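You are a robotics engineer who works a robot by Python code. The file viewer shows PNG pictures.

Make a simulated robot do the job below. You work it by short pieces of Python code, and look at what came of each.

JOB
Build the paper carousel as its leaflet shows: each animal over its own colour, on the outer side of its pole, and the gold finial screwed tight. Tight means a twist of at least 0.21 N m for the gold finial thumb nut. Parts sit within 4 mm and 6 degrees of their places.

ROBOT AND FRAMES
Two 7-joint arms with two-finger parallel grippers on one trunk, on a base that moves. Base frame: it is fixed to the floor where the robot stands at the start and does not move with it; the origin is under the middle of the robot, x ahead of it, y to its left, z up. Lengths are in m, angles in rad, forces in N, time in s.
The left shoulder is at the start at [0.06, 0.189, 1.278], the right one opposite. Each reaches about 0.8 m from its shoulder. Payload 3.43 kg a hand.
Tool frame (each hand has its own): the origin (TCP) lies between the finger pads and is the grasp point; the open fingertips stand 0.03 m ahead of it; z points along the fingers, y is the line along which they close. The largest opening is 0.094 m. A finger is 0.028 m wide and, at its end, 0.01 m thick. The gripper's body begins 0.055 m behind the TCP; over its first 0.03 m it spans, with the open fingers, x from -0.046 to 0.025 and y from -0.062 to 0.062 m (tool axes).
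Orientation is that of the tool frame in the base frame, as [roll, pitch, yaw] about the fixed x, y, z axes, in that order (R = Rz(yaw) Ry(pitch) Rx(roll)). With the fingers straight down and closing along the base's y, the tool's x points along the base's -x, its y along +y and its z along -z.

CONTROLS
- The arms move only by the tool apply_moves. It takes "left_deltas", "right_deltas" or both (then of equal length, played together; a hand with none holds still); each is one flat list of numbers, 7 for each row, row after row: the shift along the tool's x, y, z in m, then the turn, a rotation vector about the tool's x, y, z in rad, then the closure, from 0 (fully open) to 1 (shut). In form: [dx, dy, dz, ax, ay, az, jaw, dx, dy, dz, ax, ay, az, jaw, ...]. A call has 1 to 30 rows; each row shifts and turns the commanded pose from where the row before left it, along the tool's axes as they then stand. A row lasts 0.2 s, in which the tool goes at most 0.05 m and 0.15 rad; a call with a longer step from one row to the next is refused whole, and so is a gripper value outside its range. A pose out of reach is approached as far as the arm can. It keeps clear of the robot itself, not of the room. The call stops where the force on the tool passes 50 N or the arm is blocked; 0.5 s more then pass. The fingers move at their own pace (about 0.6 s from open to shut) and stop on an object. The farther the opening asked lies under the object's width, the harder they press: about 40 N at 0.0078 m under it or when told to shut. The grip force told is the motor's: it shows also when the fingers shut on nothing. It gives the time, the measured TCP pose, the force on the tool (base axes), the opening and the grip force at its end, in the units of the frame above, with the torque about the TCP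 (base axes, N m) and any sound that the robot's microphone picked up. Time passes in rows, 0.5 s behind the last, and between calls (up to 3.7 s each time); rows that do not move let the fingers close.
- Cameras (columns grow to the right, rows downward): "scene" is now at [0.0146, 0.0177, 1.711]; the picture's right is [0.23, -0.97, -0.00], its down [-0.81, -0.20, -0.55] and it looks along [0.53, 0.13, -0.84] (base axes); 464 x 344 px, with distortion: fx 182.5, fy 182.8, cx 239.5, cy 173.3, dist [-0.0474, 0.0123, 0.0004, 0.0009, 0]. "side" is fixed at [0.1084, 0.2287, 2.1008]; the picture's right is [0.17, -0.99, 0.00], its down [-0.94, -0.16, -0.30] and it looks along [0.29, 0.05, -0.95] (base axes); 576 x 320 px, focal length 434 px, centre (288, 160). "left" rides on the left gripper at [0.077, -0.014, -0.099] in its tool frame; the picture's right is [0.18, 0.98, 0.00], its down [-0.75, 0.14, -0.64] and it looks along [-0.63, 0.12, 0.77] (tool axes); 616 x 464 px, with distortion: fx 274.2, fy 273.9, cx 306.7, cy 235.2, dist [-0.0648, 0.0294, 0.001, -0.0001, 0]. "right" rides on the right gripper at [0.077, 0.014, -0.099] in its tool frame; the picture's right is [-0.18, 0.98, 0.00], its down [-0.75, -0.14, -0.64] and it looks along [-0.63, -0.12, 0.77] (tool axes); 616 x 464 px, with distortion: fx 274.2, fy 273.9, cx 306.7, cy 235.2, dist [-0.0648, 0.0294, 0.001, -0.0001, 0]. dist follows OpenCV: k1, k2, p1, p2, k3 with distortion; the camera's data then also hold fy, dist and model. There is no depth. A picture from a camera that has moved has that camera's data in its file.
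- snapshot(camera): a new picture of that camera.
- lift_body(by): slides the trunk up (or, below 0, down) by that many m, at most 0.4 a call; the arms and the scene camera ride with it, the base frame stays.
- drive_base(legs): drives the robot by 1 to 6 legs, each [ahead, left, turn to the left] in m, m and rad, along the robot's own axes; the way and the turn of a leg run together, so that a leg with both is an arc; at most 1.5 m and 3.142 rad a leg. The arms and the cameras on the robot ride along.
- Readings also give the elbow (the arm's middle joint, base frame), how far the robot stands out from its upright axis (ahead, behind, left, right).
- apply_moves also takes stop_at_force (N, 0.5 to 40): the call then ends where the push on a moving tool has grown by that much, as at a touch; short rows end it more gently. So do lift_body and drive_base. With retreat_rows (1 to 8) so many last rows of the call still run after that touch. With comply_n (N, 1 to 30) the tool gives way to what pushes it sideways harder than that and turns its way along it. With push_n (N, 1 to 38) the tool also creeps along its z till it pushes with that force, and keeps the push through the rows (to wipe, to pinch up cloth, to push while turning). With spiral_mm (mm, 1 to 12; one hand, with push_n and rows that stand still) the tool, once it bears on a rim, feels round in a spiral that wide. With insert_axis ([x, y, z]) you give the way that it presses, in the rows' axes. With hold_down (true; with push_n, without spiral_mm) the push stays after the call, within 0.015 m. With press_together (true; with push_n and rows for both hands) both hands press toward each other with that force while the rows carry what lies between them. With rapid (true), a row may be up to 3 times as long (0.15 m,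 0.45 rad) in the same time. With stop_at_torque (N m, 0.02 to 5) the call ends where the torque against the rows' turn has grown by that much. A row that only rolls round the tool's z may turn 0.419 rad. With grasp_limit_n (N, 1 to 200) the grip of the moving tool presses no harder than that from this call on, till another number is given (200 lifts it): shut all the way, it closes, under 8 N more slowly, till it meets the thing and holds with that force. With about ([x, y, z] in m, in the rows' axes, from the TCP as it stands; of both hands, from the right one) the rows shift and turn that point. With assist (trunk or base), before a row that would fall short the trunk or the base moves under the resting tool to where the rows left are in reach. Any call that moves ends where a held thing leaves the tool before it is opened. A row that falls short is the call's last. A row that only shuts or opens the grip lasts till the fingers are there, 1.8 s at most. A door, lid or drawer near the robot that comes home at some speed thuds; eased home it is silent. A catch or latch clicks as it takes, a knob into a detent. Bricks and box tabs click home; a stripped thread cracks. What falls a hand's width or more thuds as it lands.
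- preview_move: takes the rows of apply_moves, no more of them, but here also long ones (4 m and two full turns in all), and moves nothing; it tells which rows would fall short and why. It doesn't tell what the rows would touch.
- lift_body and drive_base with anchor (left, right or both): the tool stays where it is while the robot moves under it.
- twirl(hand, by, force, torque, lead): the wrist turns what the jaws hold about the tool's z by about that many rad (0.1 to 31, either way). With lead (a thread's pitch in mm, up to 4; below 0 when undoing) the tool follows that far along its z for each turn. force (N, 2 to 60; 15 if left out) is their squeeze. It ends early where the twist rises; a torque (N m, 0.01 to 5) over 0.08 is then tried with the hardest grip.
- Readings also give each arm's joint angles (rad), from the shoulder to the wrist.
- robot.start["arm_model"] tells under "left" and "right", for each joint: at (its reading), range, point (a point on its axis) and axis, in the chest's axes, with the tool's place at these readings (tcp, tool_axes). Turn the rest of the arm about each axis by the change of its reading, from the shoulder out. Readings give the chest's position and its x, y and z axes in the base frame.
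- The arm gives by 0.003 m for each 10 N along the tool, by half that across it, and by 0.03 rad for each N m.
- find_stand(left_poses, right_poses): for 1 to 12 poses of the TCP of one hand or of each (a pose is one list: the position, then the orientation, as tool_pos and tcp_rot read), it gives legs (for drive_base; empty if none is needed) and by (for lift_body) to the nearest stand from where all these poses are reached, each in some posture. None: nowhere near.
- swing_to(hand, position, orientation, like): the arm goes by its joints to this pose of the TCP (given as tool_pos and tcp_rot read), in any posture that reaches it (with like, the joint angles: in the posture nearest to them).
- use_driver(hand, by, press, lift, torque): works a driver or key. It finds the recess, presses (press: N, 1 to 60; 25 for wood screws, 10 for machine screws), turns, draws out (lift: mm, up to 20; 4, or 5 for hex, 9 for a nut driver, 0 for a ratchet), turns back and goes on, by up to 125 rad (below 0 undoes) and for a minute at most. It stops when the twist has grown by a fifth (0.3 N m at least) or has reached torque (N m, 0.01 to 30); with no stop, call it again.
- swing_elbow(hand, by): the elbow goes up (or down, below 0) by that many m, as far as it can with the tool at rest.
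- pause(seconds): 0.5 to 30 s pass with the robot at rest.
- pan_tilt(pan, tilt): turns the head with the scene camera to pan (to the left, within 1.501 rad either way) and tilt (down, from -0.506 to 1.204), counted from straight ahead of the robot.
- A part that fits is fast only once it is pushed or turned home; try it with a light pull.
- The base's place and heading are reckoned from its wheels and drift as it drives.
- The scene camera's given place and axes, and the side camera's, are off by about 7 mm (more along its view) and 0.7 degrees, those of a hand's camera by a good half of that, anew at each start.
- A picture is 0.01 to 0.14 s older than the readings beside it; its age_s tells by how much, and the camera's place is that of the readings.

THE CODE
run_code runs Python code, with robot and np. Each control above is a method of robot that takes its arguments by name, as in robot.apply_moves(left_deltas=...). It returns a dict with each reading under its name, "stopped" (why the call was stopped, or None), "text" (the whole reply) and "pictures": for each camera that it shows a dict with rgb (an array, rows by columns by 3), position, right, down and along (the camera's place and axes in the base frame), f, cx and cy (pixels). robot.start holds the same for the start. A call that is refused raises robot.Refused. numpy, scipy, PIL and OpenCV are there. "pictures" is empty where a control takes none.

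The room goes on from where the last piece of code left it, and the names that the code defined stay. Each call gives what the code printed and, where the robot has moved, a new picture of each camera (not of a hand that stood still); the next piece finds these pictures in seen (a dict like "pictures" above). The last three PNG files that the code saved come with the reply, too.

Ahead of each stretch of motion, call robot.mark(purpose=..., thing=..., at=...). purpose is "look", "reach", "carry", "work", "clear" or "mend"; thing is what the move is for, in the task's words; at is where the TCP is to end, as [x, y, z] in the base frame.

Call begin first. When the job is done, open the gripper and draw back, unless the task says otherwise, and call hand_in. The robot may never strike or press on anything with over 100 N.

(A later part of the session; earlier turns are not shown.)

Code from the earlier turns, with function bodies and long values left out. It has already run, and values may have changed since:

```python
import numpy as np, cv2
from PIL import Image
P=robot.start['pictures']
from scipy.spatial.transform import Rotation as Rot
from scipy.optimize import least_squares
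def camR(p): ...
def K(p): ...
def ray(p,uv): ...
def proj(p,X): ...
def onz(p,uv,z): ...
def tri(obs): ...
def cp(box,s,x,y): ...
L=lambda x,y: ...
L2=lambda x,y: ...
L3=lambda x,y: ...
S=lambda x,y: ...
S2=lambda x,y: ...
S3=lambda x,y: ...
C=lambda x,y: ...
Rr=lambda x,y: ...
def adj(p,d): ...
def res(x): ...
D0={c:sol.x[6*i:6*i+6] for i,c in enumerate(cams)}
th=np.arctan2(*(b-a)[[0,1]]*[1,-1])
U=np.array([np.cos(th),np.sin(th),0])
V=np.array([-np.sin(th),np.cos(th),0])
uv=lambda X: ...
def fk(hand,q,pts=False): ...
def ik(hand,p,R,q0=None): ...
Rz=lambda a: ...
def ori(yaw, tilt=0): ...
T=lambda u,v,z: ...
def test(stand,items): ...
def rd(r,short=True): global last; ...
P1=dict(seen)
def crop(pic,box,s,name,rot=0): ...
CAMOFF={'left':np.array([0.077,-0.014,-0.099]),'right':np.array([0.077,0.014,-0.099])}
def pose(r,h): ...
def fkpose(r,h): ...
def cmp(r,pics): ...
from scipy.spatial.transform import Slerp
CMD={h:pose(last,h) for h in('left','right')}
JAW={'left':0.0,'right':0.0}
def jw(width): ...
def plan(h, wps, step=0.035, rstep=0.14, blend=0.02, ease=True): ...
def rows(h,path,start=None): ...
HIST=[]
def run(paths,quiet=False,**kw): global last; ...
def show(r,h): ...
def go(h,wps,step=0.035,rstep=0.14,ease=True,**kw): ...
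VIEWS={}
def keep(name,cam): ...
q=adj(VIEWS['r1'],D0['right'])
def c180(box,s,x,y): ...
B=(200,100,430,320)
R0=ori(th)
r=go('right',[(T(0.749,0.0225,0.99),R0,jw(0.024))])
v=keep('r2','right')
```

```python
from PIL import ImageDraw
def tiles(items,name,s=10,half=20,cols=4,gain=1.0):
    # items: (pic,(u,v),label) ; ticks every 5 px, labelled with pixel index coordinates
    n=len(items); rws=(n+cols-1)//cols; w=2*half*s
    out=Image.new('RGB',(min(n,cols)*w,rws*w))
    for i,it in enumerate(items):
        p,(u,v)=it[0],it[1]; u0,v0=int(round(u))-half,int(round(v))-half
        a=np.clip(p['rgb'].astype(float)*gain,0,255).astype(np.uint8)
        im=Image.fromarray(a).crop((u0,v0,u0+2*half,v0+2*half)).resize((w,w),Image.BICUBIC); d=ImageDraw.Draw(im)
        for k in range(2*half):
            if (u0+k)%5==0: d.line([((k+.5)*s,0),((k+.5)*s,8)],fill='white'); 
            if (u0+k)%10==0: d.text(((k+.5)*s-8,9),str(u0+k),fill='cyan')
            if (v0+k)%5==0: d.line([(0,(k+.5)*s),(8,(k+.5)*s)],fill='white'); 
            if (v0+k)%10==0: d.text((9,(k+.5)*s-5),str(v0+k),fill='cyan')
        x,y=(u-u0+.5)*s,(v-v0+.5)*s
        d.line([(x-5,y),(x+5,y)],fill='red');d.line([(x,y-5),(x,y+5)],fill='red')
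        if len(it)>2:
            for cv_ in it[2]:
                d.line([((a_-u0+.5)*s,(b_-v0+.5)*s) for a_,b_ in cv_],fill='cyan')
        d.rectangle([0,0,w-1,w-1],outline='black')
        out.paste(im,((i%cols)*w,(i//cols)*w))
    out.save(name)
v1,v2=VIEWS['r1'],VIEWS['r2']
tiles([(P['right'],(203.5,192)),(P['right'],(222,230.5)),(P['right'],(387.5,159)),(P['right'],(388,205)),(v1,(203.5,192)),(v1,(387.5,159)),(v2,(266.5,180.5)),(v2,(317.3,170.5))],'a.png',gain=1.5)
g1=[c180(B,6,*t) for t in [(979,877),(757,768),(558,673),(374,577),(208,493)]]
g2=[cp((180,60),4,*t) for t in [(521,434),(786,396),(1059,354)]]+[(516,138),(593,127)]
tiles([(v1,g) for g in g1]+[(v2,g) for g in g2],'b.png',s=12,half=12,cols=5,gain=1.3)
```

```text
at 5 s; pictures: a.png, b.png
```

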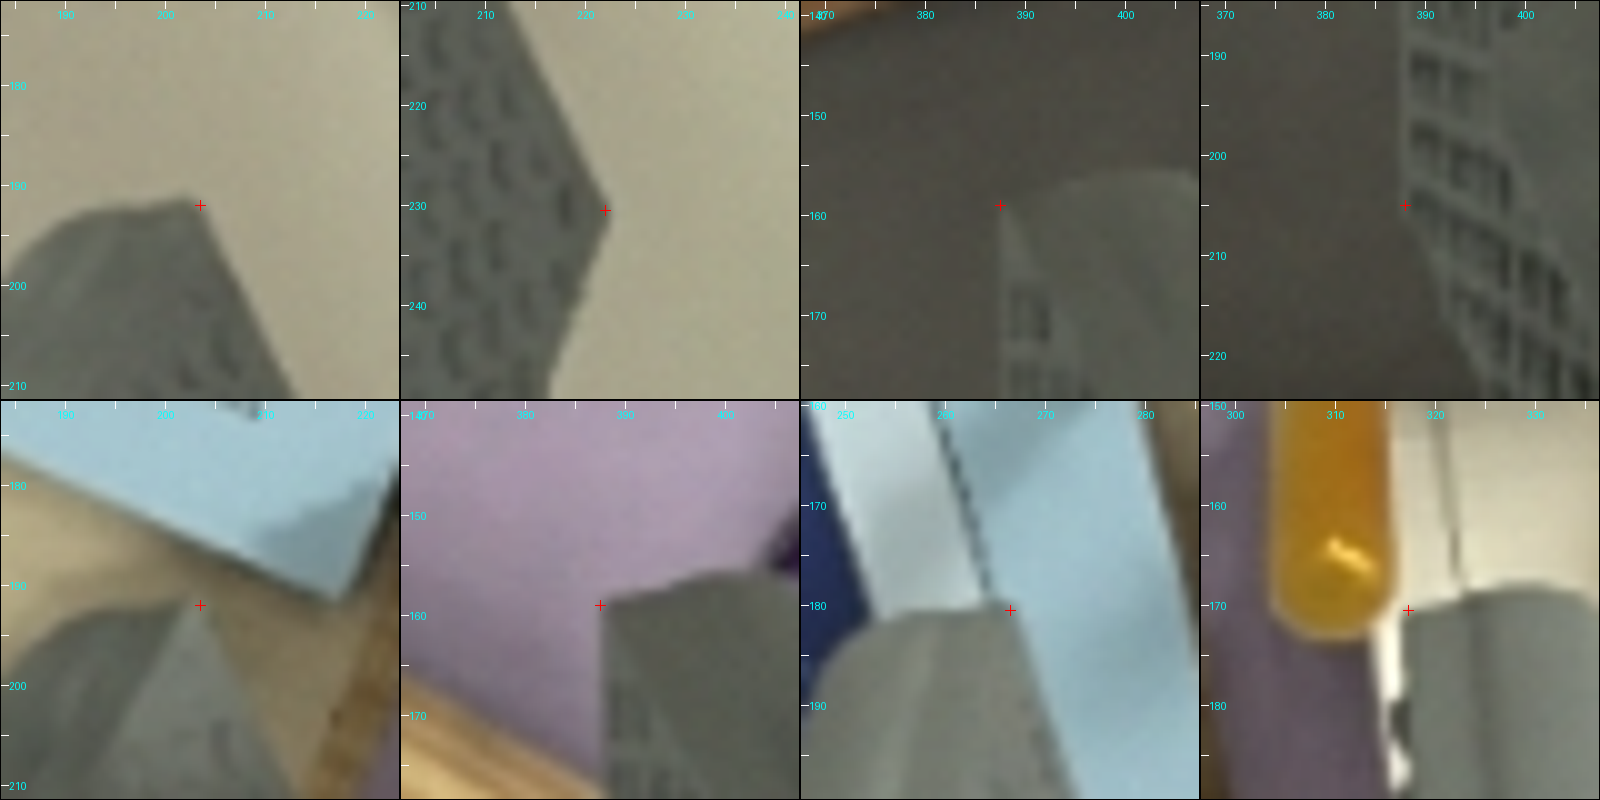

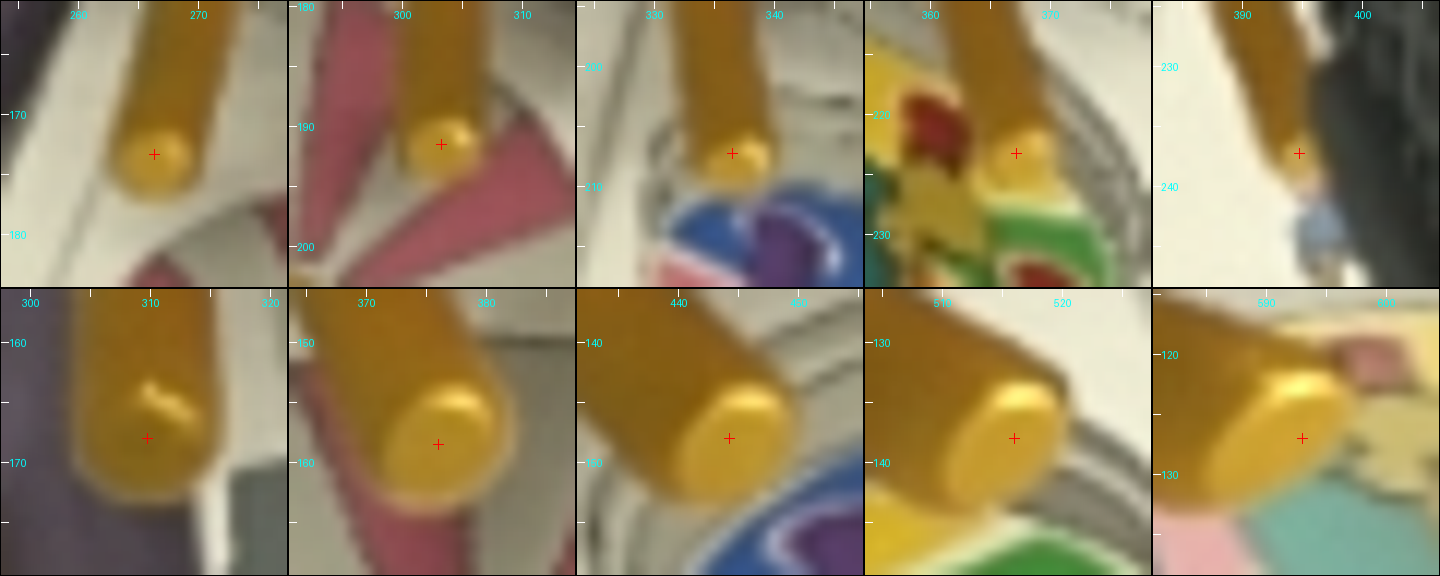

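```python
def nominal(h):
    s=1 if h=='left' else -1
    # nominal camera axes in the tool frame, averaged over readings
    Rs=[pose(p['r'],h)[1].T@camR(p) for p in VIEWS.values() if p['cam']==h]
    return Rot.from_matrix(Rs).mean().as_matrix()
def projn(p,X):
    c=(np.atleast_2d(X)-p['position'])@camR(p); return projc(p,c)
def projc(p,c):
    x=c[:,0]/c[:,2];y=c[:,1]/c[:,2]; k1,k2,p1,p2,k3=p.get('dist',np.zeros(5)); r2=x*x+y*y
    d=1+k1*r2+k2*r2*r2
    return np.c_[p['f']*(x*d+2*p1*x*y+p2*(r2+2*x*x))+p['cx'],p.get('fy',p['f'])*(y*d+p1*(r2+2*y*y)+2*p2*x*y)+p['cy']]
def gmask(p):
    m=np.full(p['rgb'].shape[:2],255,np.uint8); h=p['cam']
    if h not in CAMOFF: return m
    w=p['r'][h+'_gripper_width']/2
    t=dict(p); t['position']=CAMOFF[h]; t['right'],t['down'],t['along']=RN[h].T
    for s in(1,-1):
        pts=np.array([[x,s*(w+y),z] for x in(-0.017,0.017) for y,z in((-0.002,0.033),(0.013,0.033),(0.022,0.012),(0.027,-0.055),(-0.002,-0.055))])
        cv2.fillConvexPoly(m,cv2.convexHull(projn(t,pts).astype(np.int32)),0)
    poly=[(40,410),(75,320),(480,272),(535,370),(600,464),(0,464)] if h=='right' else [(55,300),(110,250),(470,295),(490,370),(540,464),(0,464),(0,420)]
    cv2.fillPoly(m,[np.array(poly,np.int32)],0); return m
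RN={h:nominal(h) for h in CAMOFF}
def ortho(p,z,box,res=0.0005):
    us=np.arange(box[0],box[1],res);vs=np.arange(box[2],box[3],res)
    uu,vv=np.meshgrid(us[::-1],vs[::-1],indexing='ij')
    X=uu[...,None]*U+vv[...,None]*V+np.array([0,0,z])
    c=(X.reshape(-1,3)-p['position'])@camR(p); ok=(c[:,2]>0.02)&(np.hypot(c[:,0],c[:,1])<1.9*c[:,2])
    c[~ok]=[5,5,1]; m=projc(p,c).reshape(*uu.shape,2).astype(np.float32)
    im=cv2.remap(p['rgb'],m[...,0],m[...,1],cv2.INTER_CUBIC); mk=cv2.remap(gmask(p),m[...,0],m[...,1],cv2.INTER_NEAREST)
    return im,mk,m
def match(pa,pb,z=0.812,box=(0.38,0.9,-0.5,0.6),res=0.0007,hs=14,sr=22,n=250):
    A,ma,Ma=ortho(pa,z,box,res);Bm,mb,Mb=ortho(pb,z,box,res)
    both=cv2.erode(ma&mb,np.ones((2*hs+3,2*hs+3),np.uint8),borderValue=0)
    g=cv2.cvtColor(A,cv2.COLOR_RGB2GRAY); f=cv2.goodFeaturesToTrack(cv2.GaussianBlur(g,(0,0),1.2),n,0.02,12,mask=both,blockSize=7)
    out=[]
    if f is None: return out
    for x,y in f[:,0].astype(int):
        if min(x,y)<hs+sr or x>=A.shape[1]-hs-sr or y>=A.shape[0]-hs-sr: continue
        s=cv2.matchTemplate(Bm[y-hs-sr:y+hs+sr+1,x-hs-sr:x+hs+sr+1],A[y-hs:y+hs+1,x-hs:x+hs+1],cv2.TM_CCOEFF_NORMED)
        j,i=np.unravel_index(s.argmax(),s.shape)
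        if s[j,i]<0.93 or min(i,j)<1 or max(i,j)>=2*sr: continue
        H=np.array([[s[j,i+1]+s[j,i-1]-2*s[j,i],(s[j+1,i+1]+s[j-1,i-1]-s[j+1,i-1]-s[j-1,i+1])/4],[0,s[j+1,i]+s[j-1,i]-2*s[j,i]]]);H[1,0]=H[0,1]
        if np.linalg.eigvalsh(H).max()>-0.006: continue
        d=-np.linalg.solve(H,[(s[j,i+1]-s[j,i-1])/2,(s[j+1,i]-s[j-1,i])/2])
        xb,yb=x+i-sr+d[0],y+j-sr+d[1]
        ub=[float(cv2.getRectSubPix(np.ascontiguousarray(Mb[...,k]),(1,1),(float(xb),float(yb)))[0,0]) for k in(0,1)]
        out.append((Ma[y,x].astype(float),np.array(ub)))
    return out
m12=match(v1,v2); print(len(m12))
print(np.array([np.r_[uv(tri([(v1,a),(v2,b)])[0]),np.ravel(tri([(v1,a),(v2,b)])[1])] for a,b in m12]))
t2=[(309.7,168.3),(376,158.7),(444.2,148.3),(515.3,138.3),(591,127.7)];t1=[(266.3,173.8),(303.3,191.9),(336.5,207.6),(367.3,223.8),(394.9,237.6)]
for a,b in zip(t1,t2):
    X,e=tri([(v1,a),(v2,b)]);print(uv(X),e)
FC={'right':[((1,-1,0.094),(203.3,191.2)),((-1,-1,0.094),(222.6,231.2)),((1,1,0.094),(387.6,158.8)),((-1,1,0.094),(387.9,206.5)),((1,-1,0.0238),(266.2,179.4)),((1,1,0.0238),(316.8,170.6))]}
def toolcam(h,d=np.zeros(6)):
    t=dict(P[h]); t['position']=CAMOFF[h]; t['right'],t['down'],t['along']=RN[h].T; return adj(t,d)
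for (sx,sy,w),px in FC['right']: print(sx,sy,w,onz(toolcam('right'),px,0.03))
```

```text
81
[[ 0.7269 -0.0478  0.8284  0.6    -0.5    -0.2     1.1   ]
 [ 0.7256 -0.1135  0.8258  0.6    -0.7    -0.      1.1   ]
 [ 0.774  -0.0522  0.8268  0.6    -0.7    -0.      1.2   ]
 [ 0.7816 -0.065   0.8263  0.5    -0.8     0.      1.2   ]
 [ 0.8261 -0.1165  0.8234  0.4    -0.9     0.2     1.1   ]
 [ 0.8269  0.2138  0.8625  0.6    -0.8    -0.2     1.6   ]
 [ 0.8572  0.1908  0.8165  0.6    -0.5    -0.4     1.1   ]
 [ 0.7626 -0.1082  0.8255  0.5    -0.8     0.      1.1   ]
 [ 0.8833  0.1987  0.7825  0.5    -0.2    -0.5     0.6   ]
 [ 0.7896 -0.1091  0.825   0.5    -0.8     0.1     1.1   ]
 [ 0.8296  0.2061  0.853   0.5    -0.8    -0.2     1.6   ]
 [ 0.6788  0.0091  0.8232  0.5    -0.2    -0.4     0.7   ]
 [ 0.7123 -0.0465  0.8286  0.6    -0.5    -0.2     1.    ]
 [ 0.7122 -0.1141  0.8258  0.6    -0.6    -0.1     1.1   ]
 [ 0.7845  0.1416  0.8914 -0.1    -1.2     1.2     1.6   ]
 [ 0.6914 -0.013   0.8309  0.5    -0.2    -0.3     0.8   ]
 [ 0.8442  0.1968  0.8443  0.7    -0.7    -0.5     1.4   ]
 [ 0.7997  0.1784  0.8554  0.     -1.1     0.9     1.5   ]
 [ 0.8239  0.26    0.8629  0.5    -1.     -0.1     2.    ]
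 [ 0.7387  0.0932  0.9712 -0.5    -1.2     2.2     1.4   ]
 [ 0.7678 -0.1007  0.826   0.5    -0.8     0.      1.1   ]
 [ 0.7683  0.0948  0.9305  0.8    -1.1    -0.4     2.3   ]
 [ 0.756   0.1037  0.8686  0.6     0.     -0.8     0.5   ]
 [ 0.8211  0.209   0.8614  0.5    -0.8    -0.1     1.6   ]
 [ 0.8329  0.2246  0.8626  0.6    -0.8    -0.3     1.6   ]
 [ 0.8297  0.1808  0.8404  0.4    -0.7    -0.1     1.3   ]
 [ 0.7686  0.0907  0.8969  0.7    -0.4    -0.7     1.2   ]
 [ 0.8123  0.1953  0.8535  0.3    -1.1     0.4     1.7   ]
 [ 0.7432  0.1293  0.9011  0.4     0.8    -1.4    -0.7   ]
 [ 0.9576  0.2497  0.6506  0.4    -0.2    -0.3     0.5   ]
 [ 0.6629 -0.054   0.819   0.6    -0.3    -0.3     0.9   ]
 [ 0.7835 -0.103   0.8252  0.5    -0.8     0.1     1.1   ]
 [ 0.8345  0.2119  0.8655  0.7    -0.8    -0.4     1.6   ]
 [ 0.7633  0.0917  0.9221  0.8    -0.5    -0.8     1.5   ]
 [ 0.7707  0.1324  0.9043 -0.3    -1.1     1.5     1.1   ]
 [ 0.872   0.1548  0.7901 -0.2    -0.7     0.7     0.7   ]
 [ 0.7958 -0.23    0.8277  0.4    -0.9     0.2     0.9   ]
 [ 0.799  -0.2363  0.8292  0.4    -1.      0.2     1.    ]
 [ 0.7701 -0.0649  0.8266  0.6    -0.7    -0.      1.2   ]
 [ 0.7154 -0.035   0.8294  0.6    -0.5    -0.3     1.    ]
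 [ 0.8132  0.2051  0.8607  0.4    -0.9     0.1     1.6   ]
 [ 0.7657  0.1332  0.8997 -0.4    -0.8     1.4     0.7   ]
 [ 0.8069  0.183   0.8565  0.2    -1.1     0.6     1.7   ]
 [ 0.7407 -0.1936  0.8147  0.5    -0.8     0.1     1.    ]
 [ 0.7513  0.0518  0.8603  0.6    -0.3    -0.4     0.9   ]
 [ 0.8371  0.2002  0.8529  0.6    -0.7    -0.4     1.5   ]
 [ 0.7335  0.0908  0.8709  0.2     0.     -0.2     0.2   ]
 [ 0.7667  0.0883  0.8818  0.6    -0.3    -0.6     1.    ]
 [ 0.8268  0.2227  0.8609  0.5    -0.8    -0.2     1.6   ]
 [ 0.8281  0.1966  0.8545  0.5    -0.8    -0.2     1.5   ]
 [ 0.8682  0.1993  0.814   0.5    -0.4    -0.5     0.9   ]
 [ 0.7496  0.0091  0.8472  0.6    -0.5    -0.3     1.1   ]
 [ 0.7331  0.1232  0.877  -0.3    -0.2     0.7    -0.1   ]
 [ 0.8034  0.1972  0.8552  0.2    -1.1     0.6     1.7   ]
 [ 0.7793 -0.0867  0.8257  0.5    -0.8     0.      1.1   ]
 [ 0.7412 -0.0681  0.8273  0.6    -0.7    -0.1     1.1   ]
 [ 0.8006 -0.0981  0.826   0.4    -0.8     0.1     1.1   ]
 [ 0.7764 -0.0752  0.8259  0.6    -0.8     0.      1.2   ]
 [ 0.7303  0.1283  0.9451 -0.1     1.5    -1.4    -2.4   ]
 [ 0.7442 -0.0925  0.8262  0.6    -0.7    -0.      1.1   ]
 [ 0.7448 -0.0565  0.8286  0.6    -0.6    -0.1     1.1   ]
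 [ 0.741  -0.1034  0.8258  0.6    -0.7    -0.      1.1   ]
 [ 0.788   0.132   0.8971  0.1    -1.3     1.      1.8   ]
 [ 0.8019  0.2204  0.8485  0.2    -0.9     0.5     1.4   ]
 [ 0.8104 -0.1051  0.8252  0.4    -0.8     0.1     1.1   ]
 [ 0.7389  0.1498  0.8758 -0.4    -0.5     1.1     0.3   ]
 [ 0.7365  0.0232  0.8541  0.6    -0.4    -0.4     1.    ]
 [ 0.7458  0.0589  0.875   0.2    -0.1    -0.1     0.3   ]
 [ 0.7368 -0.2003  0.8162  0.5    -0.8     0.1     0.9   ]
 [ 0.737   0.1645  0.865  -0.5    -0.7     1.6     0.4   ]
 [ 0.7364  0.0579  0.8602  0.5    -0.2    -0.5     0.7   ]
 [ 0.7448  0.0966  0.8787  0.4     0.     -0.5     0.4   ]
 [ 0.7402  0.1251  0.8792 -0.4    -0.2     0.8    -0.1   ]
 [ 0.8199 -0.2028  0.8446  0.4    -1.2     0.3     1.2   ]
 [ 0.7502  0.0755  0.8932 -0.4     0.2     0.3    -0.6   ]
 [ 0.9111  0.1999  0.7578  0.2     0.     -0.3     0.1   ]
 [ 0.763   0.1079  0.8687  0.6     0.1    -0.9     0.5   ]
 [ 0.8197  0.1985  0.8538  0.4    -0.9     0.1     1.7   ]
 [ 0.7367  0.1376  0.8821 -0.1    -0.2     0.4     0.1   ]
 [ 0.7774 -0.0012  0.8208  0.6    -0.6    -0.2     1.2   ]
 [ 0.7433  0.166   0.8699 -0.4    -0.8     1.6     0.6   ]]
[0.7436 0.0239 0.9413] [[0.8, -1.0], [-0.1, 2.1]]
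[0.7383 0.0599 0.9534] [[0.8, -0.7], [-0.6, 1.9]]
[0.7159 0.0761 0.9975] [[-0.2, -0.2], [0.7, 0.0]]
[0.742 0.135 0.949] [[0.1, -1.6], [1.6, 2.6]]
[0.7467 0.178  0.9419] [[0.3, -1.3], [0.8, 2.7]]
1 -1 0.094 [ 0.0121 -0.0556  0.03  ]
-1 -1 0.094 [-0.0165 -0.0558  0.03  ]
1 1 0.094 [0.0124 0.0432 0.03  ]
-1 1 0.094 [-0.0169  0.0433  0.03  ]
1 -1 0.0238 [ 0.0124 -0.0198  0.03  ]
1 1 0.0238 [0.0124 0.0072 0.03  ]
at 5 s; pictures: none, as the robot has not moved
```

```python
from scipy.sparse import lil_matrix
DH={'left':np.zeros(6),'right':np.zeros(6)}
FP=np.array([0.014,0.0014])  # fingertip half width, pad offset
def meas_pose(p):
    # tool pose: mean of the TCP reading, the camera's given place and the joint model
    h=p['cam']; p1,R1=pose(p['r'],h); R2=camR(p)@RN[h].T
    pf,Rf=fkpose(p['r'],h)
    R=Rot.from_matrix([R1,R2,Rf]).mean().as_matrix()
    p2=p['position']-R@CAMOFF[h]
    return 0.4*p1+0.4*p2+0.2*pf,R
def camof(p,tp,tR,d):
    h=p['cam']; t=toolcam(h,d); q=dict(p); q['position']=tp+tR@t['position']; q['right'],q['down'],q['along']=(tR@camR(t)).T; return q
TP={}   # refined tool pose of each view
def cam(n):
    p=VIEWS[n]; return camof(p,*(TP.get(n) or meas_pose(p)),DH[p['cam']])
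def BA(tracks,hands=('right',),sp=0.0007,sr=0.0015,extra=None,verbose=True):
    global FP
    names=sorted({n for t in tracks.values() for n,_,_ in t}); ks=list(tracks)
    M={n:meas_pose(VIEWS[n]) for n in names}
    C0={n:cam(n) for n in names}
    X0=np.array([tri([(C0[n],u) for n,u,_ in tracks[k]])[0] for k in ks])
    nh=6*len(hands)+2; nv=6*len(names)
    byv={n:[(i,u,s) for i,k in enumerate(ks) for m,u,s in tracks[k] if m==n] for n in names}
    byv={n:(np.array([a[0] for a in l]),np.array([a[1] for a in l],float),np.array([a[2] for a in l])) for n,l in byv.items()}
    def unpack(x):
        D=dict(DH); D.update({h:x[6*i:6*i+6] for i,h in enumerate(hands)})
        return D,x[nh-2:nh],x[nh:nh+nv].reshape(-1,6),x[nh+nv:].reshape(-1,3)
    def tp(n,e): return M[n][0]+e[:3],Rot.from_rotvec(e[3:]).as_matrix()@M[n][1]
    def f(x):
        D,fp,E,X=unpack(x); r=[]
        for n,e in zip(names,E):
            i,u,s=byv[n]; d=((projn(camof(VIEWS[n],*tp(n,e),D[VIEWS[n]['cam']]),X[i])-u)/s[:,None])
            a=np.linalg.norm(d,axis=1,keepdims=True)+1e-9; d=d*np.sqrt(4*np.log1p(a*a/4))/a
            r.append(d.ravel())
        r.append((E/np.r_[[sp]*3,[sr]*3]).ravel())
        g=[]
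        for h in hands:
            g+=list(D[h]/np.r_[[0.004]*3,[0.006]*3]); t=toolcam(h,D[h])
            for (sx,sy,w),px in FC.get(h,[]): g+=list((projn(t,[sx*fp[0],sy*(w/2+fp[1]),0.03])[0]-px)/0.5)
        g+=[(fp[0]-0.014)/0.0005,(fp[1]-0.001)/0.001]
        r.append(np.array(g))
        if extra: r.append(np.array(extra(dict(zip(ks,X)))))
        return np.concatenate(r)
    x0=np.r_[np.concatenate([DH[h] for h in hands]),FP,np.zeros(nv),X0.ravel()]
    r0=f(x0); Sp=lil_matrix((len(r0),len(x0)),dtype=int); k=0
    for j,n in enumerate(names):
        for i in byv[n][0]:
            Sp[k:k+2,:nh]=1;Sp[k:k+2,nh+6*j:nh+6*j+6]=1;Sp[k:k+2,nh+nv+3*i:nh+nv+3*i+3]=1;k+=2
    nobs=k
    for j in range(nv): Sp[k,nh+j]=1;k+=1
    Sp[k:,:nh]=1
    if extra:
        for i,kk in enumerate(ks):
            if isinstance(kk,str): Sp[k:,nh+nv+3*i:nh+nv+3*i+3]=1
    from scipy.optimize._numdiff import approx_derivative,group_columns
    from scipy.sparse.linalg import spsolve
    from scipy.sparse import identity
    Sp=Sp.tocsr(); grp=group_columns(Sp); x=x0.copy(); lam=1.0; r=r0
    for it in range(40):
        J=approx_derivative(f,x,method='2-point',sparsity=(Sp,grp),abs_step=1e-7); H=(J.T@J).tocsc(); g=J.T@r
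        for _ in range(12):
            dx=-spsolve(H+lam*identity(len(x),format='csc'),g); r2=f(x+dx)
            if r2@r2<r@r: break
            lam*=8
        else: break
        gain=r@r-r2@r2; x=x+dx;r=r2;lam/=5
        if gain<0.01: break
    D,FP,E,X=unpack(x)
    for h in hands: DH[h]=D[h].copy()
    for n,e in zip(names,E): TP[n]=tp(n,e)
    if verbose:
        cov=np.linalg.inv(H.toarray()+1e-3*np.eye(len(x))); sd=np.sqrt(np.diag(cov))
        print('rms',np.sqrt(np.mean(r[:nobs]**2)),'it',it,'fp',FP)
        for i,h in enumerate(hands): print(h,DH[h],'sd',sd[6*i:6*i+6],'cam at',toolcam(h,DH[h])['position'])
        for n,e in zip(names,E): print(n,np.round(e*1e3,1))
    return dict(zip(ks,X))
TR={}
def addm(a,b,**kw):
    m=match(cam(a),cam(b),**kw)
    for i,(ua,ub) in enumerate(m): TR[(a,b,kw.get('z',0),i)]=[(a,ua,0.25),(b,ub,0.25)]
    return len(m)
print(addm('r1','r2',box=(0.38,0.9,-0.5,0.0),z=0.82))
for i,(a,b) in enumerate(zip(t1,t2)): TR['pt%d'%i]=[('r1',a,0.4),('r2',b,0.4)]
def ex(X):
    p=np.array([uv(X['pt%d'%i]) for i in range(5)])
    return list((p[:,2]-p[:,2].mean())/0.0003)
X=BA(TR,extra=ex)
for i in range(5): print(uv(X['pt%d'%i]))
print(uv(TP['r2'][0]))
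print(np.array([uv(x) for k,x in X.items()])[:30])
```

```text
29
rms 0.22441175118565315 it 7 fp [0.0141 0.0012]
right [ 0.0055 -0.0027  0.0017  0.0018  0.0006  0.0003] sd [0.0006 0.0006 0.0009 0.0038 0.0038 0.0024] cam at [ 0.077   0.0196 -0.096 ]
r1 [-0.2  0.1 -0.   0.   0.2  0.2]
r2 [ 0.2 -0.1  0.  -0.1 -0.1 -0.2]
[0.7438 0.0288 0.9345]
[0.7446 0.0682 0.9345]
[0.7449 0.1074 0.9345]
[0.7459 0.1472 0.9345]
[0.747  0.1868 0.9345]
[0.7478 0.0212 0.9897]
[[ 0.7257 -0.1114  0.8164]
 [ 0.7752 -0.0489  0.8167]
 [ 0.7264 -0.0448  0.8165]
 [ 0.7822 -0.0622  0.8168]
 [ 0.8264 -0.1134  0.8165]
 [ 0.7899 -0.107   0.8169]
 [ 0.7628 -0.1064  0.8166]
 [ 0.7124 -0.0435  0.8164]
 [ 0.7111 -0.1121  0.8164]
 [ 0.7681 -0.0985  0.8171]
 [ 0.661  -0.0514  0.8064]
 [ 0.7844 -0.1007  0.8167]
 [ 0.7132 -0.1234  0.8164]
 [ 0.7703 -0.0615  0.8169]
 [ 0.799  -0.2347  0.8223]
 [ 0.7956 -0.2281  0.8209]
 [ 0.7152 -0.0323  0.8164]
 [ 0.7402 -0.1925  0.8065]
 [ 0.7766 -0.0727  0.8167]
 [ 0.7801 -0.0839  0.8169]
 [ 0.7416 -0.0658  0.8168]
 [ 0.7446 -0.0896  0.8166]
 [ 0.8012 -0.0954  0.818 ]
 [ 0.7449 -0.0538  0.8176]
 [ 0.748  -0.1015  0.8166]
 [ 0.7514 -0.0594  0.8169]
 [ 0.8111 -0.1025  0.8177]
 [ 0.7361 -0.1995  0.8081]
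 [ 0.8198 -0.2004  0.8385]
 [ 0.7438  0.0288  0.9345]]
at 5 s; pictures: none, as the robot has not moved
```

```python
def fix(h,n):
    # take the measured pose of a view as the commanded one
    CMD[h]=TP[n] if n in TP else meas_pose(VIEWS[n])
print('meas-cmd',(TP['r2'][0]-CMD['right'][0])*1e3,Rot.from_matrix(TP['r2'][1]@CMD['right'][1].T).as_rotvec())
off=TP['r2'][0]-CMD['right'][0]
r=go('right',[(T(0.7438,0.0288,0.972)-off,),(T(0.7438,0.0288,0.938)-off,)],step=0.025)
v=keep('r3','right')
print('meas-cmd',(meas_pose(v)[0]-CMD['right'][0])*1e3,Rot.from_matrix(meas_pose(v)[1]@CMD['right'][1].T).as_rotvec())
crop(v,(220,80,420,280),5,'a.png')
```

```text
meas-cmd [-0.9027 -1.5266 -0.3474] [-0.0027  0.0014  0.0011]
right uvz [0.7425 0.0302 0.9373] err [-2.4 -0.3 -1. ] fkerr [-2.3 -1.9  0.7] rerr [-0.004  0.     0.001] F [-0.7, 0.3, 0.6] T [-0.03, -0.01, 0.01] w 0.0238 g 0.0 chest [0.1877, 0.0548, 1.2788]
["right joints allow a turn about the tool's z of: [2.618, -3.316]"]
meas-cmd [-2.2143 -0.3552 -0.6767] [-0.0022  0.0016  0.0005]
at 6 s; pictures: scene, right, side, a.png
```

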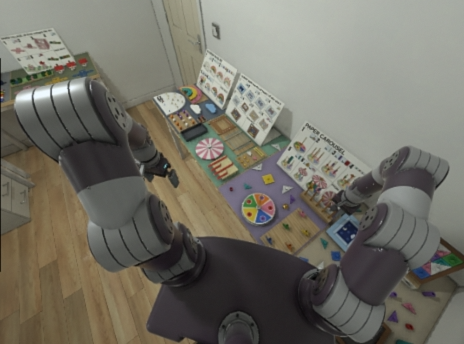

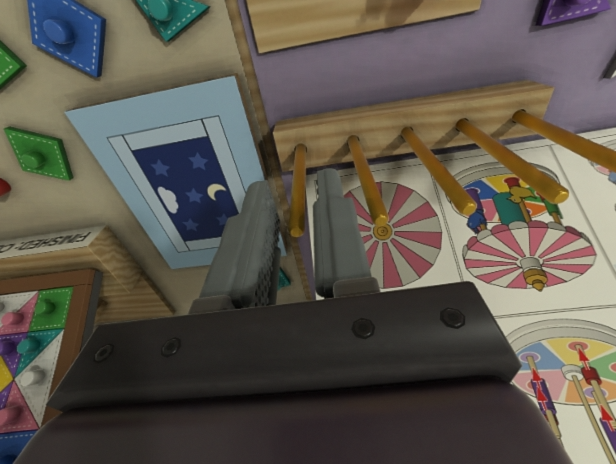

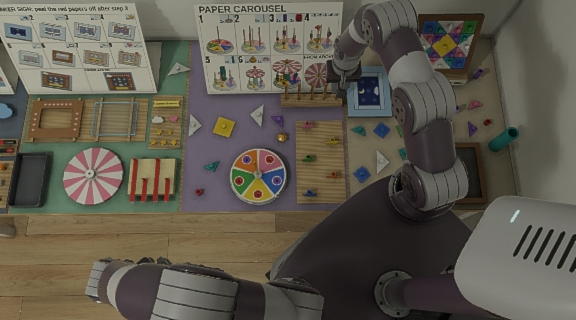

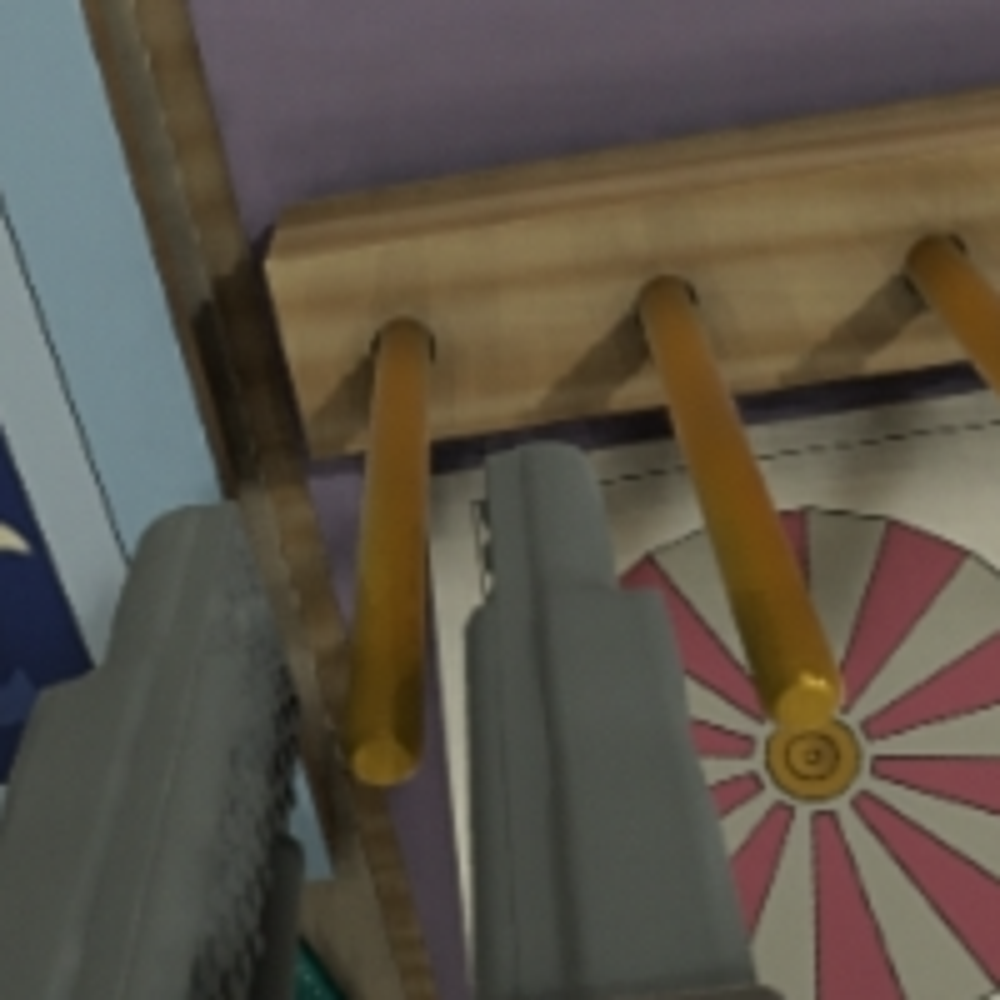

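```python
print(addm('r2','r3',box=(0.38,0.9,-0.5,0.0),z=0.817),addm('r1','r3',box=(0.38,0.9,-0.5,0.0),z=0.817))
b3=(220,80)
TR['pt0'].append(('r3',cp(b3,5,384,761),0.4)); TR['pt1'].append(('r3',cp(b3,5,806,704),0.4))
TR['pb0']=[('r3',cp(b3,5,404,344),0.5),('r2',cp((180,60),4,518,235),0.5),('r1',c180(B,6,924,1098),0.5)]
TR['pb1']=[('r3',cp(b3,5,668,300),0.5),('r2',cp((180,60),4,698,205),0.5),('r1',c180(B,6,752,1006),0.5)]
X=BA(TR,extra=ex)
def intool(n,X): return TP[n][1].T@(X-TP[n][0]) if n in TP else meas_pose(VIEWS[n])[1].T@(X-meas_pose(VIEWS[n])[0])
for k in ['pt0','pt1','pt2','pt3','pt4','pb0','pb1']: print(k,uv(X[k]),intool('r3',X[k]))
def circle(c,r,n=48,R=np.eye(3)):
    a=np.linspace(0,2*np.pi,n+1); return np.array(c)+r*np.c_[np.cos(a),np.sin(a),0*a]@R.T
its=[]
for n in('r2','r3'):
    for k in('pt0','pt1','pb0','pb1'):
        its.append((VIEWS[n],projn(cam(n),X[k])[0],[projn(cam(n),circle(X[k],0.003))]))
tiles(its,'a.png',s=12,half=14,gain=1.3)
```

```text
37 19
rms 0.20393418172724198 it 4 fp [0.0142 0.0012]
right [ 0.0054 -0.0029  0.0017  0.0009  0.001   0.0005] sd [0.0005 0.0005 0.0009 0.0034 0.0034 0.0023] cam at [ 0.0771  0.0196 -0.0959]
r1 [-0.2  0.2  0.1 -0.   0.   0.2]
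r2 [ 0.5  0.4 -0.3 -0.1 -0.1 -0.6]
r3 [-0.3 -0.6  0.1  0.3  0.   0.5]
pt0 [0.7451 0.0292 0.9326] [-0.0028 -0.0005  0.0052]
pt1 [0.7458 0.069  0.9326] [-0.0036  0.0393  0.0052]
pt2 [0.7462 0.1085 0.9326] [-0.004   0.0788  0.0051]
pt3 [0.7472 0.1488 0.9326] [-0.0051  0.1191  0.005 ]
pt4 [0.7484 0.1888 0.9326] [-0.0063  0.1591  0.0049]
pb0 [0.7459 0.0292 0.8298] [-0.0038 -0.0004  0.108 ]
pb1 [0.7469 0.0699 0.8286] [-0.0049  0.0404  0.1091]
at 6 s; pictures: a.png
```

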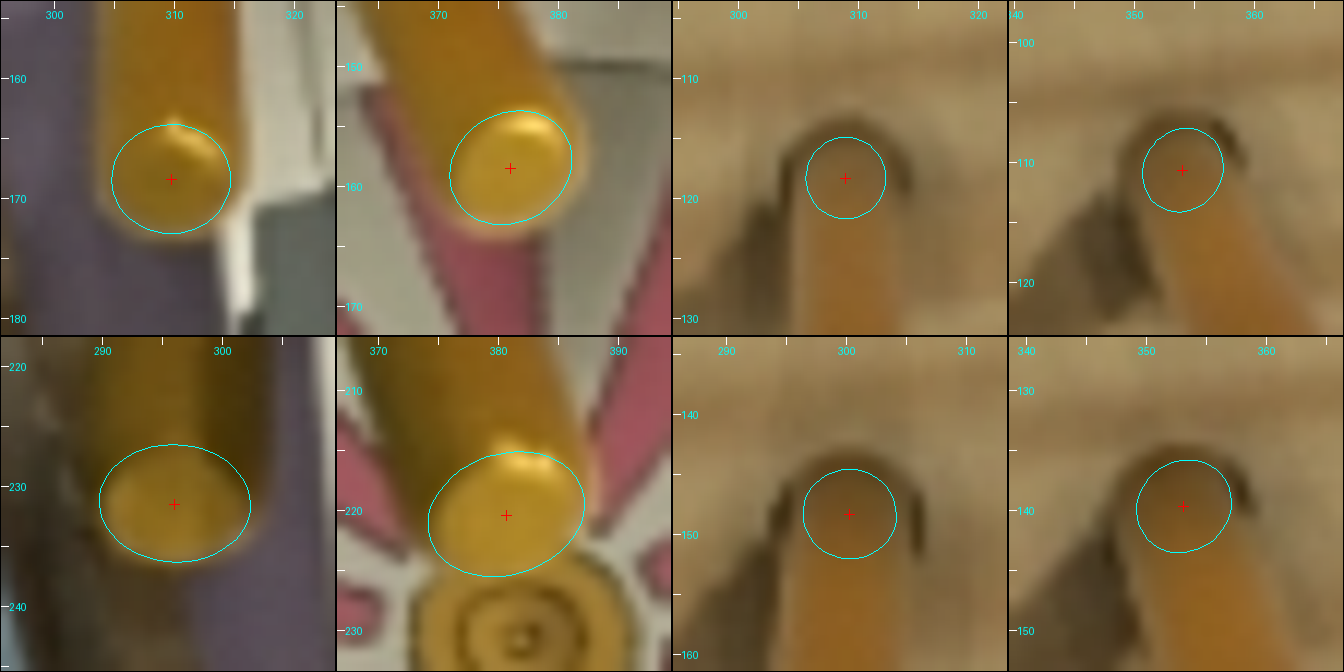

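```python
HZ=0.832
hp=onz(cam('r1'),cp((320,0),5,1043,378),HZ); ho=onz(cam('r1'),cp((320,0),5,1222,545),HZ)
print(uv(hp),uv(ho),np.linalg.norm(hp-ho))
def grip(h,limit,jaw=1.0,**kw):
    return run({h:[(CMD[h][0],CMD[h][1],jaw)]},grasp_limit_n=limit,**kw)
def up(h,dz,**kw): return go(h,[(CMD[h][0]+[0,0,dz],)],**kw)
r=grip('right',25)
robot.mark(purpose='carry',thing='pole',at=T(0.487,0.335,0.95).tolist())
r=up('right',0.055,step=0.02)
v=keep('r4','right'); crop(v,(220,60,420,260),5,'a.png')
```

```text
[0.5483 0.2434 0.832 ] [0.5494 0.3131 0.832 ] 0.06974605208517395
right uvz [0.7423 0.0299 0.9377] err [-2.6 -0.7 -0.6] fkerr [-2.3 -1.6  1.4] rerr [ 0.001 -0.001 -0.001] F [-0.4, -0.6, -0.2] T [-0.03, 0.0, 0.03] w 0.0067 g 31.2 chest [0.1877, 0.0548, 1.2788]
["right joints allow a turn about the tool's z of: [2.618, -3.316]"]
right uvz [0.744  0.0303 0.9939] err [-1.  -0.   0.6] fkerr [-2.2 -1.7  1.6] rerr [ 0.003 -0.001 -0.001] F [-0.1, 0.2, -0.3] T [-0.02, -0.01, 0.01] w 0.0067 g 31.0 chest [0.1875, 0.0547, 1.2788]
["right joints allow a turn about the tool's z of: [2.618, -3.316]"]
at 9 s; pictures: scene, right, side, a.png
```

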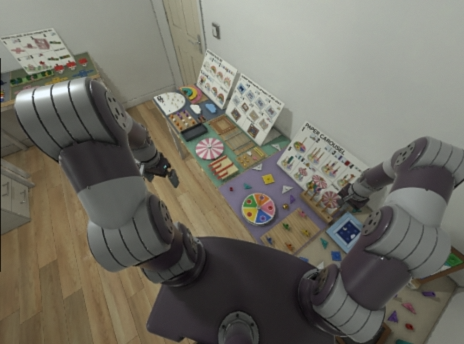

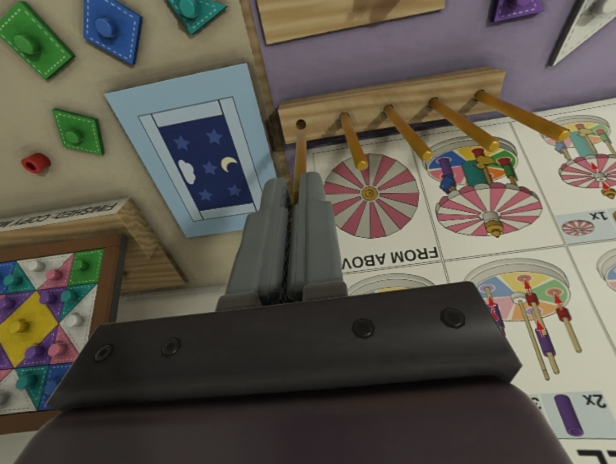

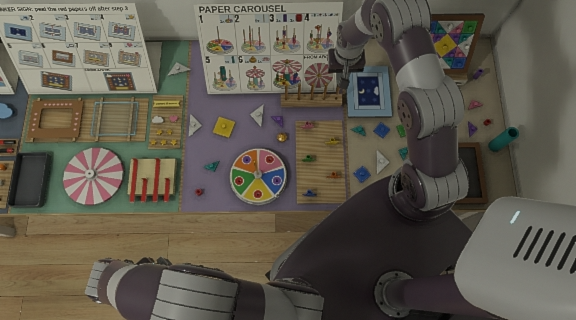

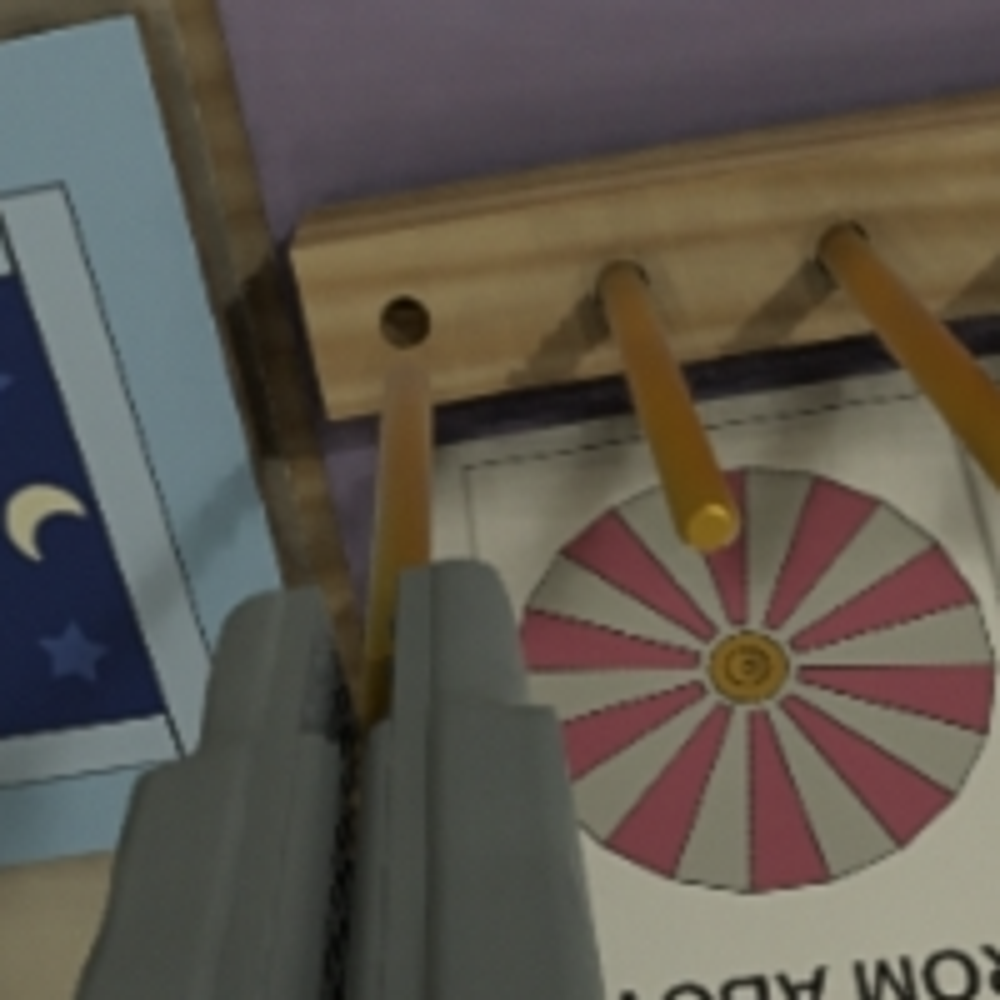

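```python
r=go('right',[(T(0.69,0.05,0.997),),(T(0.60,0.27,0.997),),(T(0.54,0.336,0.993),),(T(0.480,0.336,0.978),)],step=0.04)
v=keep('r5','right'); crop(v,(130,30,400,230),5,'a.png')
```

```text
right uvz [0.4778 0.335  0.9763] err [-2.  -1.3 -1.7] fkerr [-2.  -4.4 -2.4] rerr [ 0.001 -0.001 -0.001] F [-0.7, -0.8, -0.1] T [0.01, -0.01, -0.02] w 0.0067 g 31.2 chest [0.1864, 0.0552, 1.276]
["right joints allow a turn about the tool's z of: [1.571, -4.189]"]
at 12 s; pictures: scene, right, side, a.png
```

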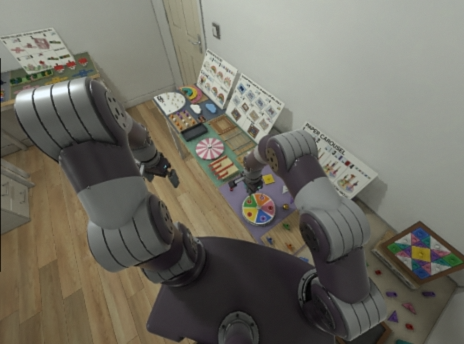

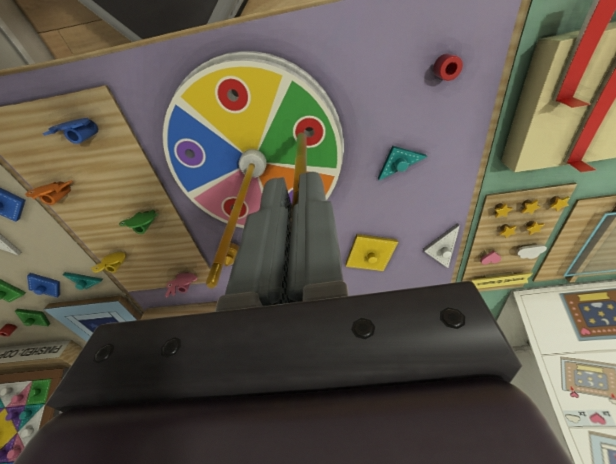

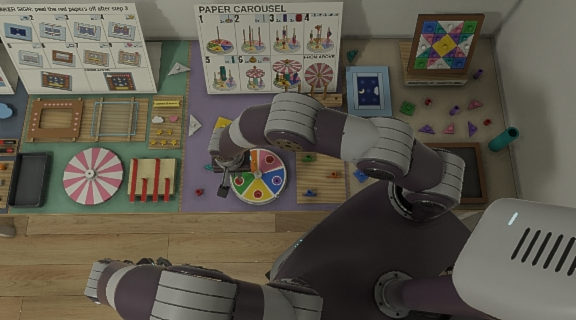

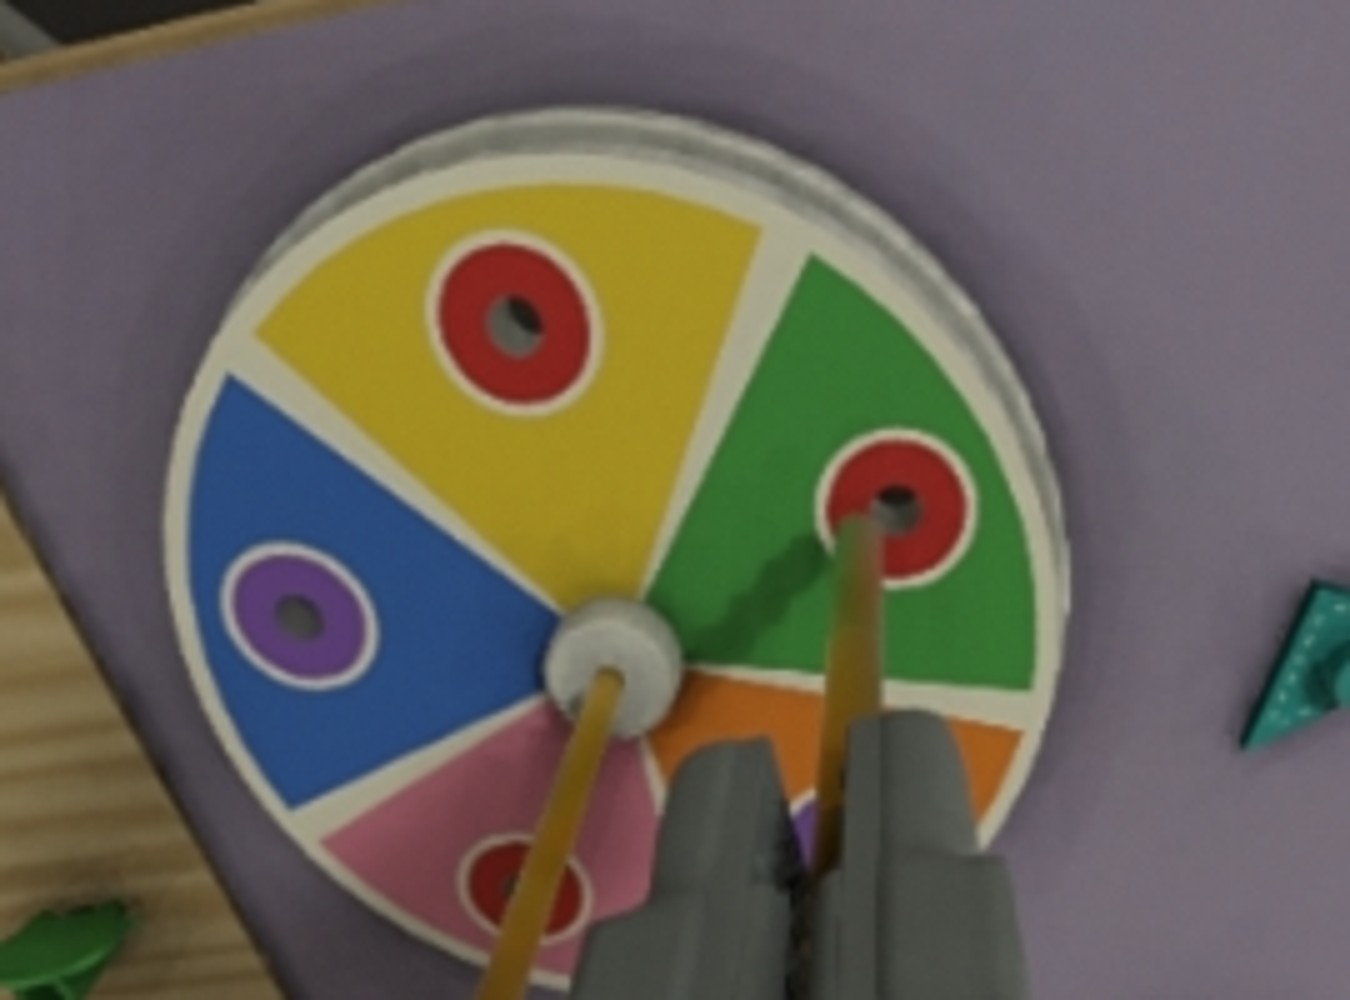

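```python
from scipy.ndimage import map_coordinates,gaussian_filter1d
def samp(p,px):
    px=np.asarray(px); return np.stack([map_coordinates(p['rgb'][...,k].astype(float),[px[...,1].ravel(),px[...,0].ravel()],order=1,mode='nearest') for k in range(3)],-1).reshape(*px.shape[:-1],3)
def ringpts(c,C,r,w=0.003,n=72):
    # points on the white ring near centre C (3D) with radius r, as seen by camera c
    a=np.linspace(0,2*np.pi,n,endpoint=False); rr=r+np.linspace(-w,w,61); d=np.c_[np.cos(a),np.sin(a),0*a]
    X=C+rr[None,:,None]*d[:,None,:]; px=projn(c,X.reshape(-1,3)).reshape(n,-1,2)
    I=samp(c,px); m=gmask(c); s=gaussian_filter1d(I.min(-1),2,axis=1); out=[]
    for i in range(n):
        j=s[i].argmax()
        if j<8 or j>52: continue
        x,y=px[i,j]
        if not(1<x<614 and 1<y<462): continue
        bg=max(s[i,:j].min(),s[i,j:].min()); 
        if s[i,j]-bg<15 or s[i,j]<80: continue
        k=s[i]>bg+0.5*(s[i,j]-bg); wv=(s[i]-bg-0.5*(s[i,j]-bg))*k*(abs(np.arange(61)-j)<14)
        out.append(C+(wv@rr/wv.sum())*d[i])
    return np.array(out)
def fitcirc(pts,r=None,c0=None):
    c0=pts[:,:2].mean(0) if c0 is None else c0[:2]
    f=lambda x:(np.linalg.norm(pts[:,:2]-x[:2],axis=1)-(x[2] if r is None else r))/0.00015
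    s=least_squares(f,np.r_[c0,0.013],loss='cauchy',x_scale=0.001); inl=abs(f(s.x))<2.5
    return np.r_[s.x[:2],pts[0,2]],s.x[2],inl.sum()
def ring(c,C,r=0.0135,fixr=None):
    C=np.array(C,float)
    for w in(0.005,0.003,0.003):
        pts=ringpts(c,C,r,w)
        if len(pts)<12: return None,None,0
        C,r2,n=fitcirc(pts,fixr,C); r=r if fixr else r2
    return C,r,n
b5=(130,30)
RG={}
for n,k,px in [('r5','yellow',cp(b5,5,514,325)),('r5','green',cp(b5,5,895,508)),('r5','blue',cp(b5,5,299,616)),('r5','pink',cp(b5,5,525,888)),('r1','pink',cp((320,0),5,1043,378)),('r1','orange',cp((320,0),5,1222,545))]:
    c=cam(n); C,r_,m=ring(c,onz(c,px,HZ)); print(n,k,uv(C),r_,m); RG[n,k]=projn(c,C)[0]
v5=VIEWS['r5'];v4=VIEWS['r4']
tiles([(v5,(301,136)),(v4,(301,134))],'a.png',s=20,half=18,gain=1.4)
crop(seen['side'],(205,135,295,215),12,'b.png')
keep('l5','left');crop(VIEWS['l5'],(0,30,200,230),5,'c.png')
```

```text
r5 yellow [0.441  0.2857 0.832 ] 0.013226811865910564 72
r5 green [0.4826 0.3409 0.832 ] 0.013253194787431408 62
r5 blue [0.4807 0.2291 0.832 ] 0.013159871103800824 72
r5 pink [0.5468 0.2493 0.832 ] 0.013583340536043575 53
r1 pink [0.5482 0.2434 0.832 ] 0.01372138909415986 72
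r1 orange [0.5492 0.3134 0.832 ] 0.013122659655822062 72
at 12 s; pictures: a.png, b.png, c.png
```

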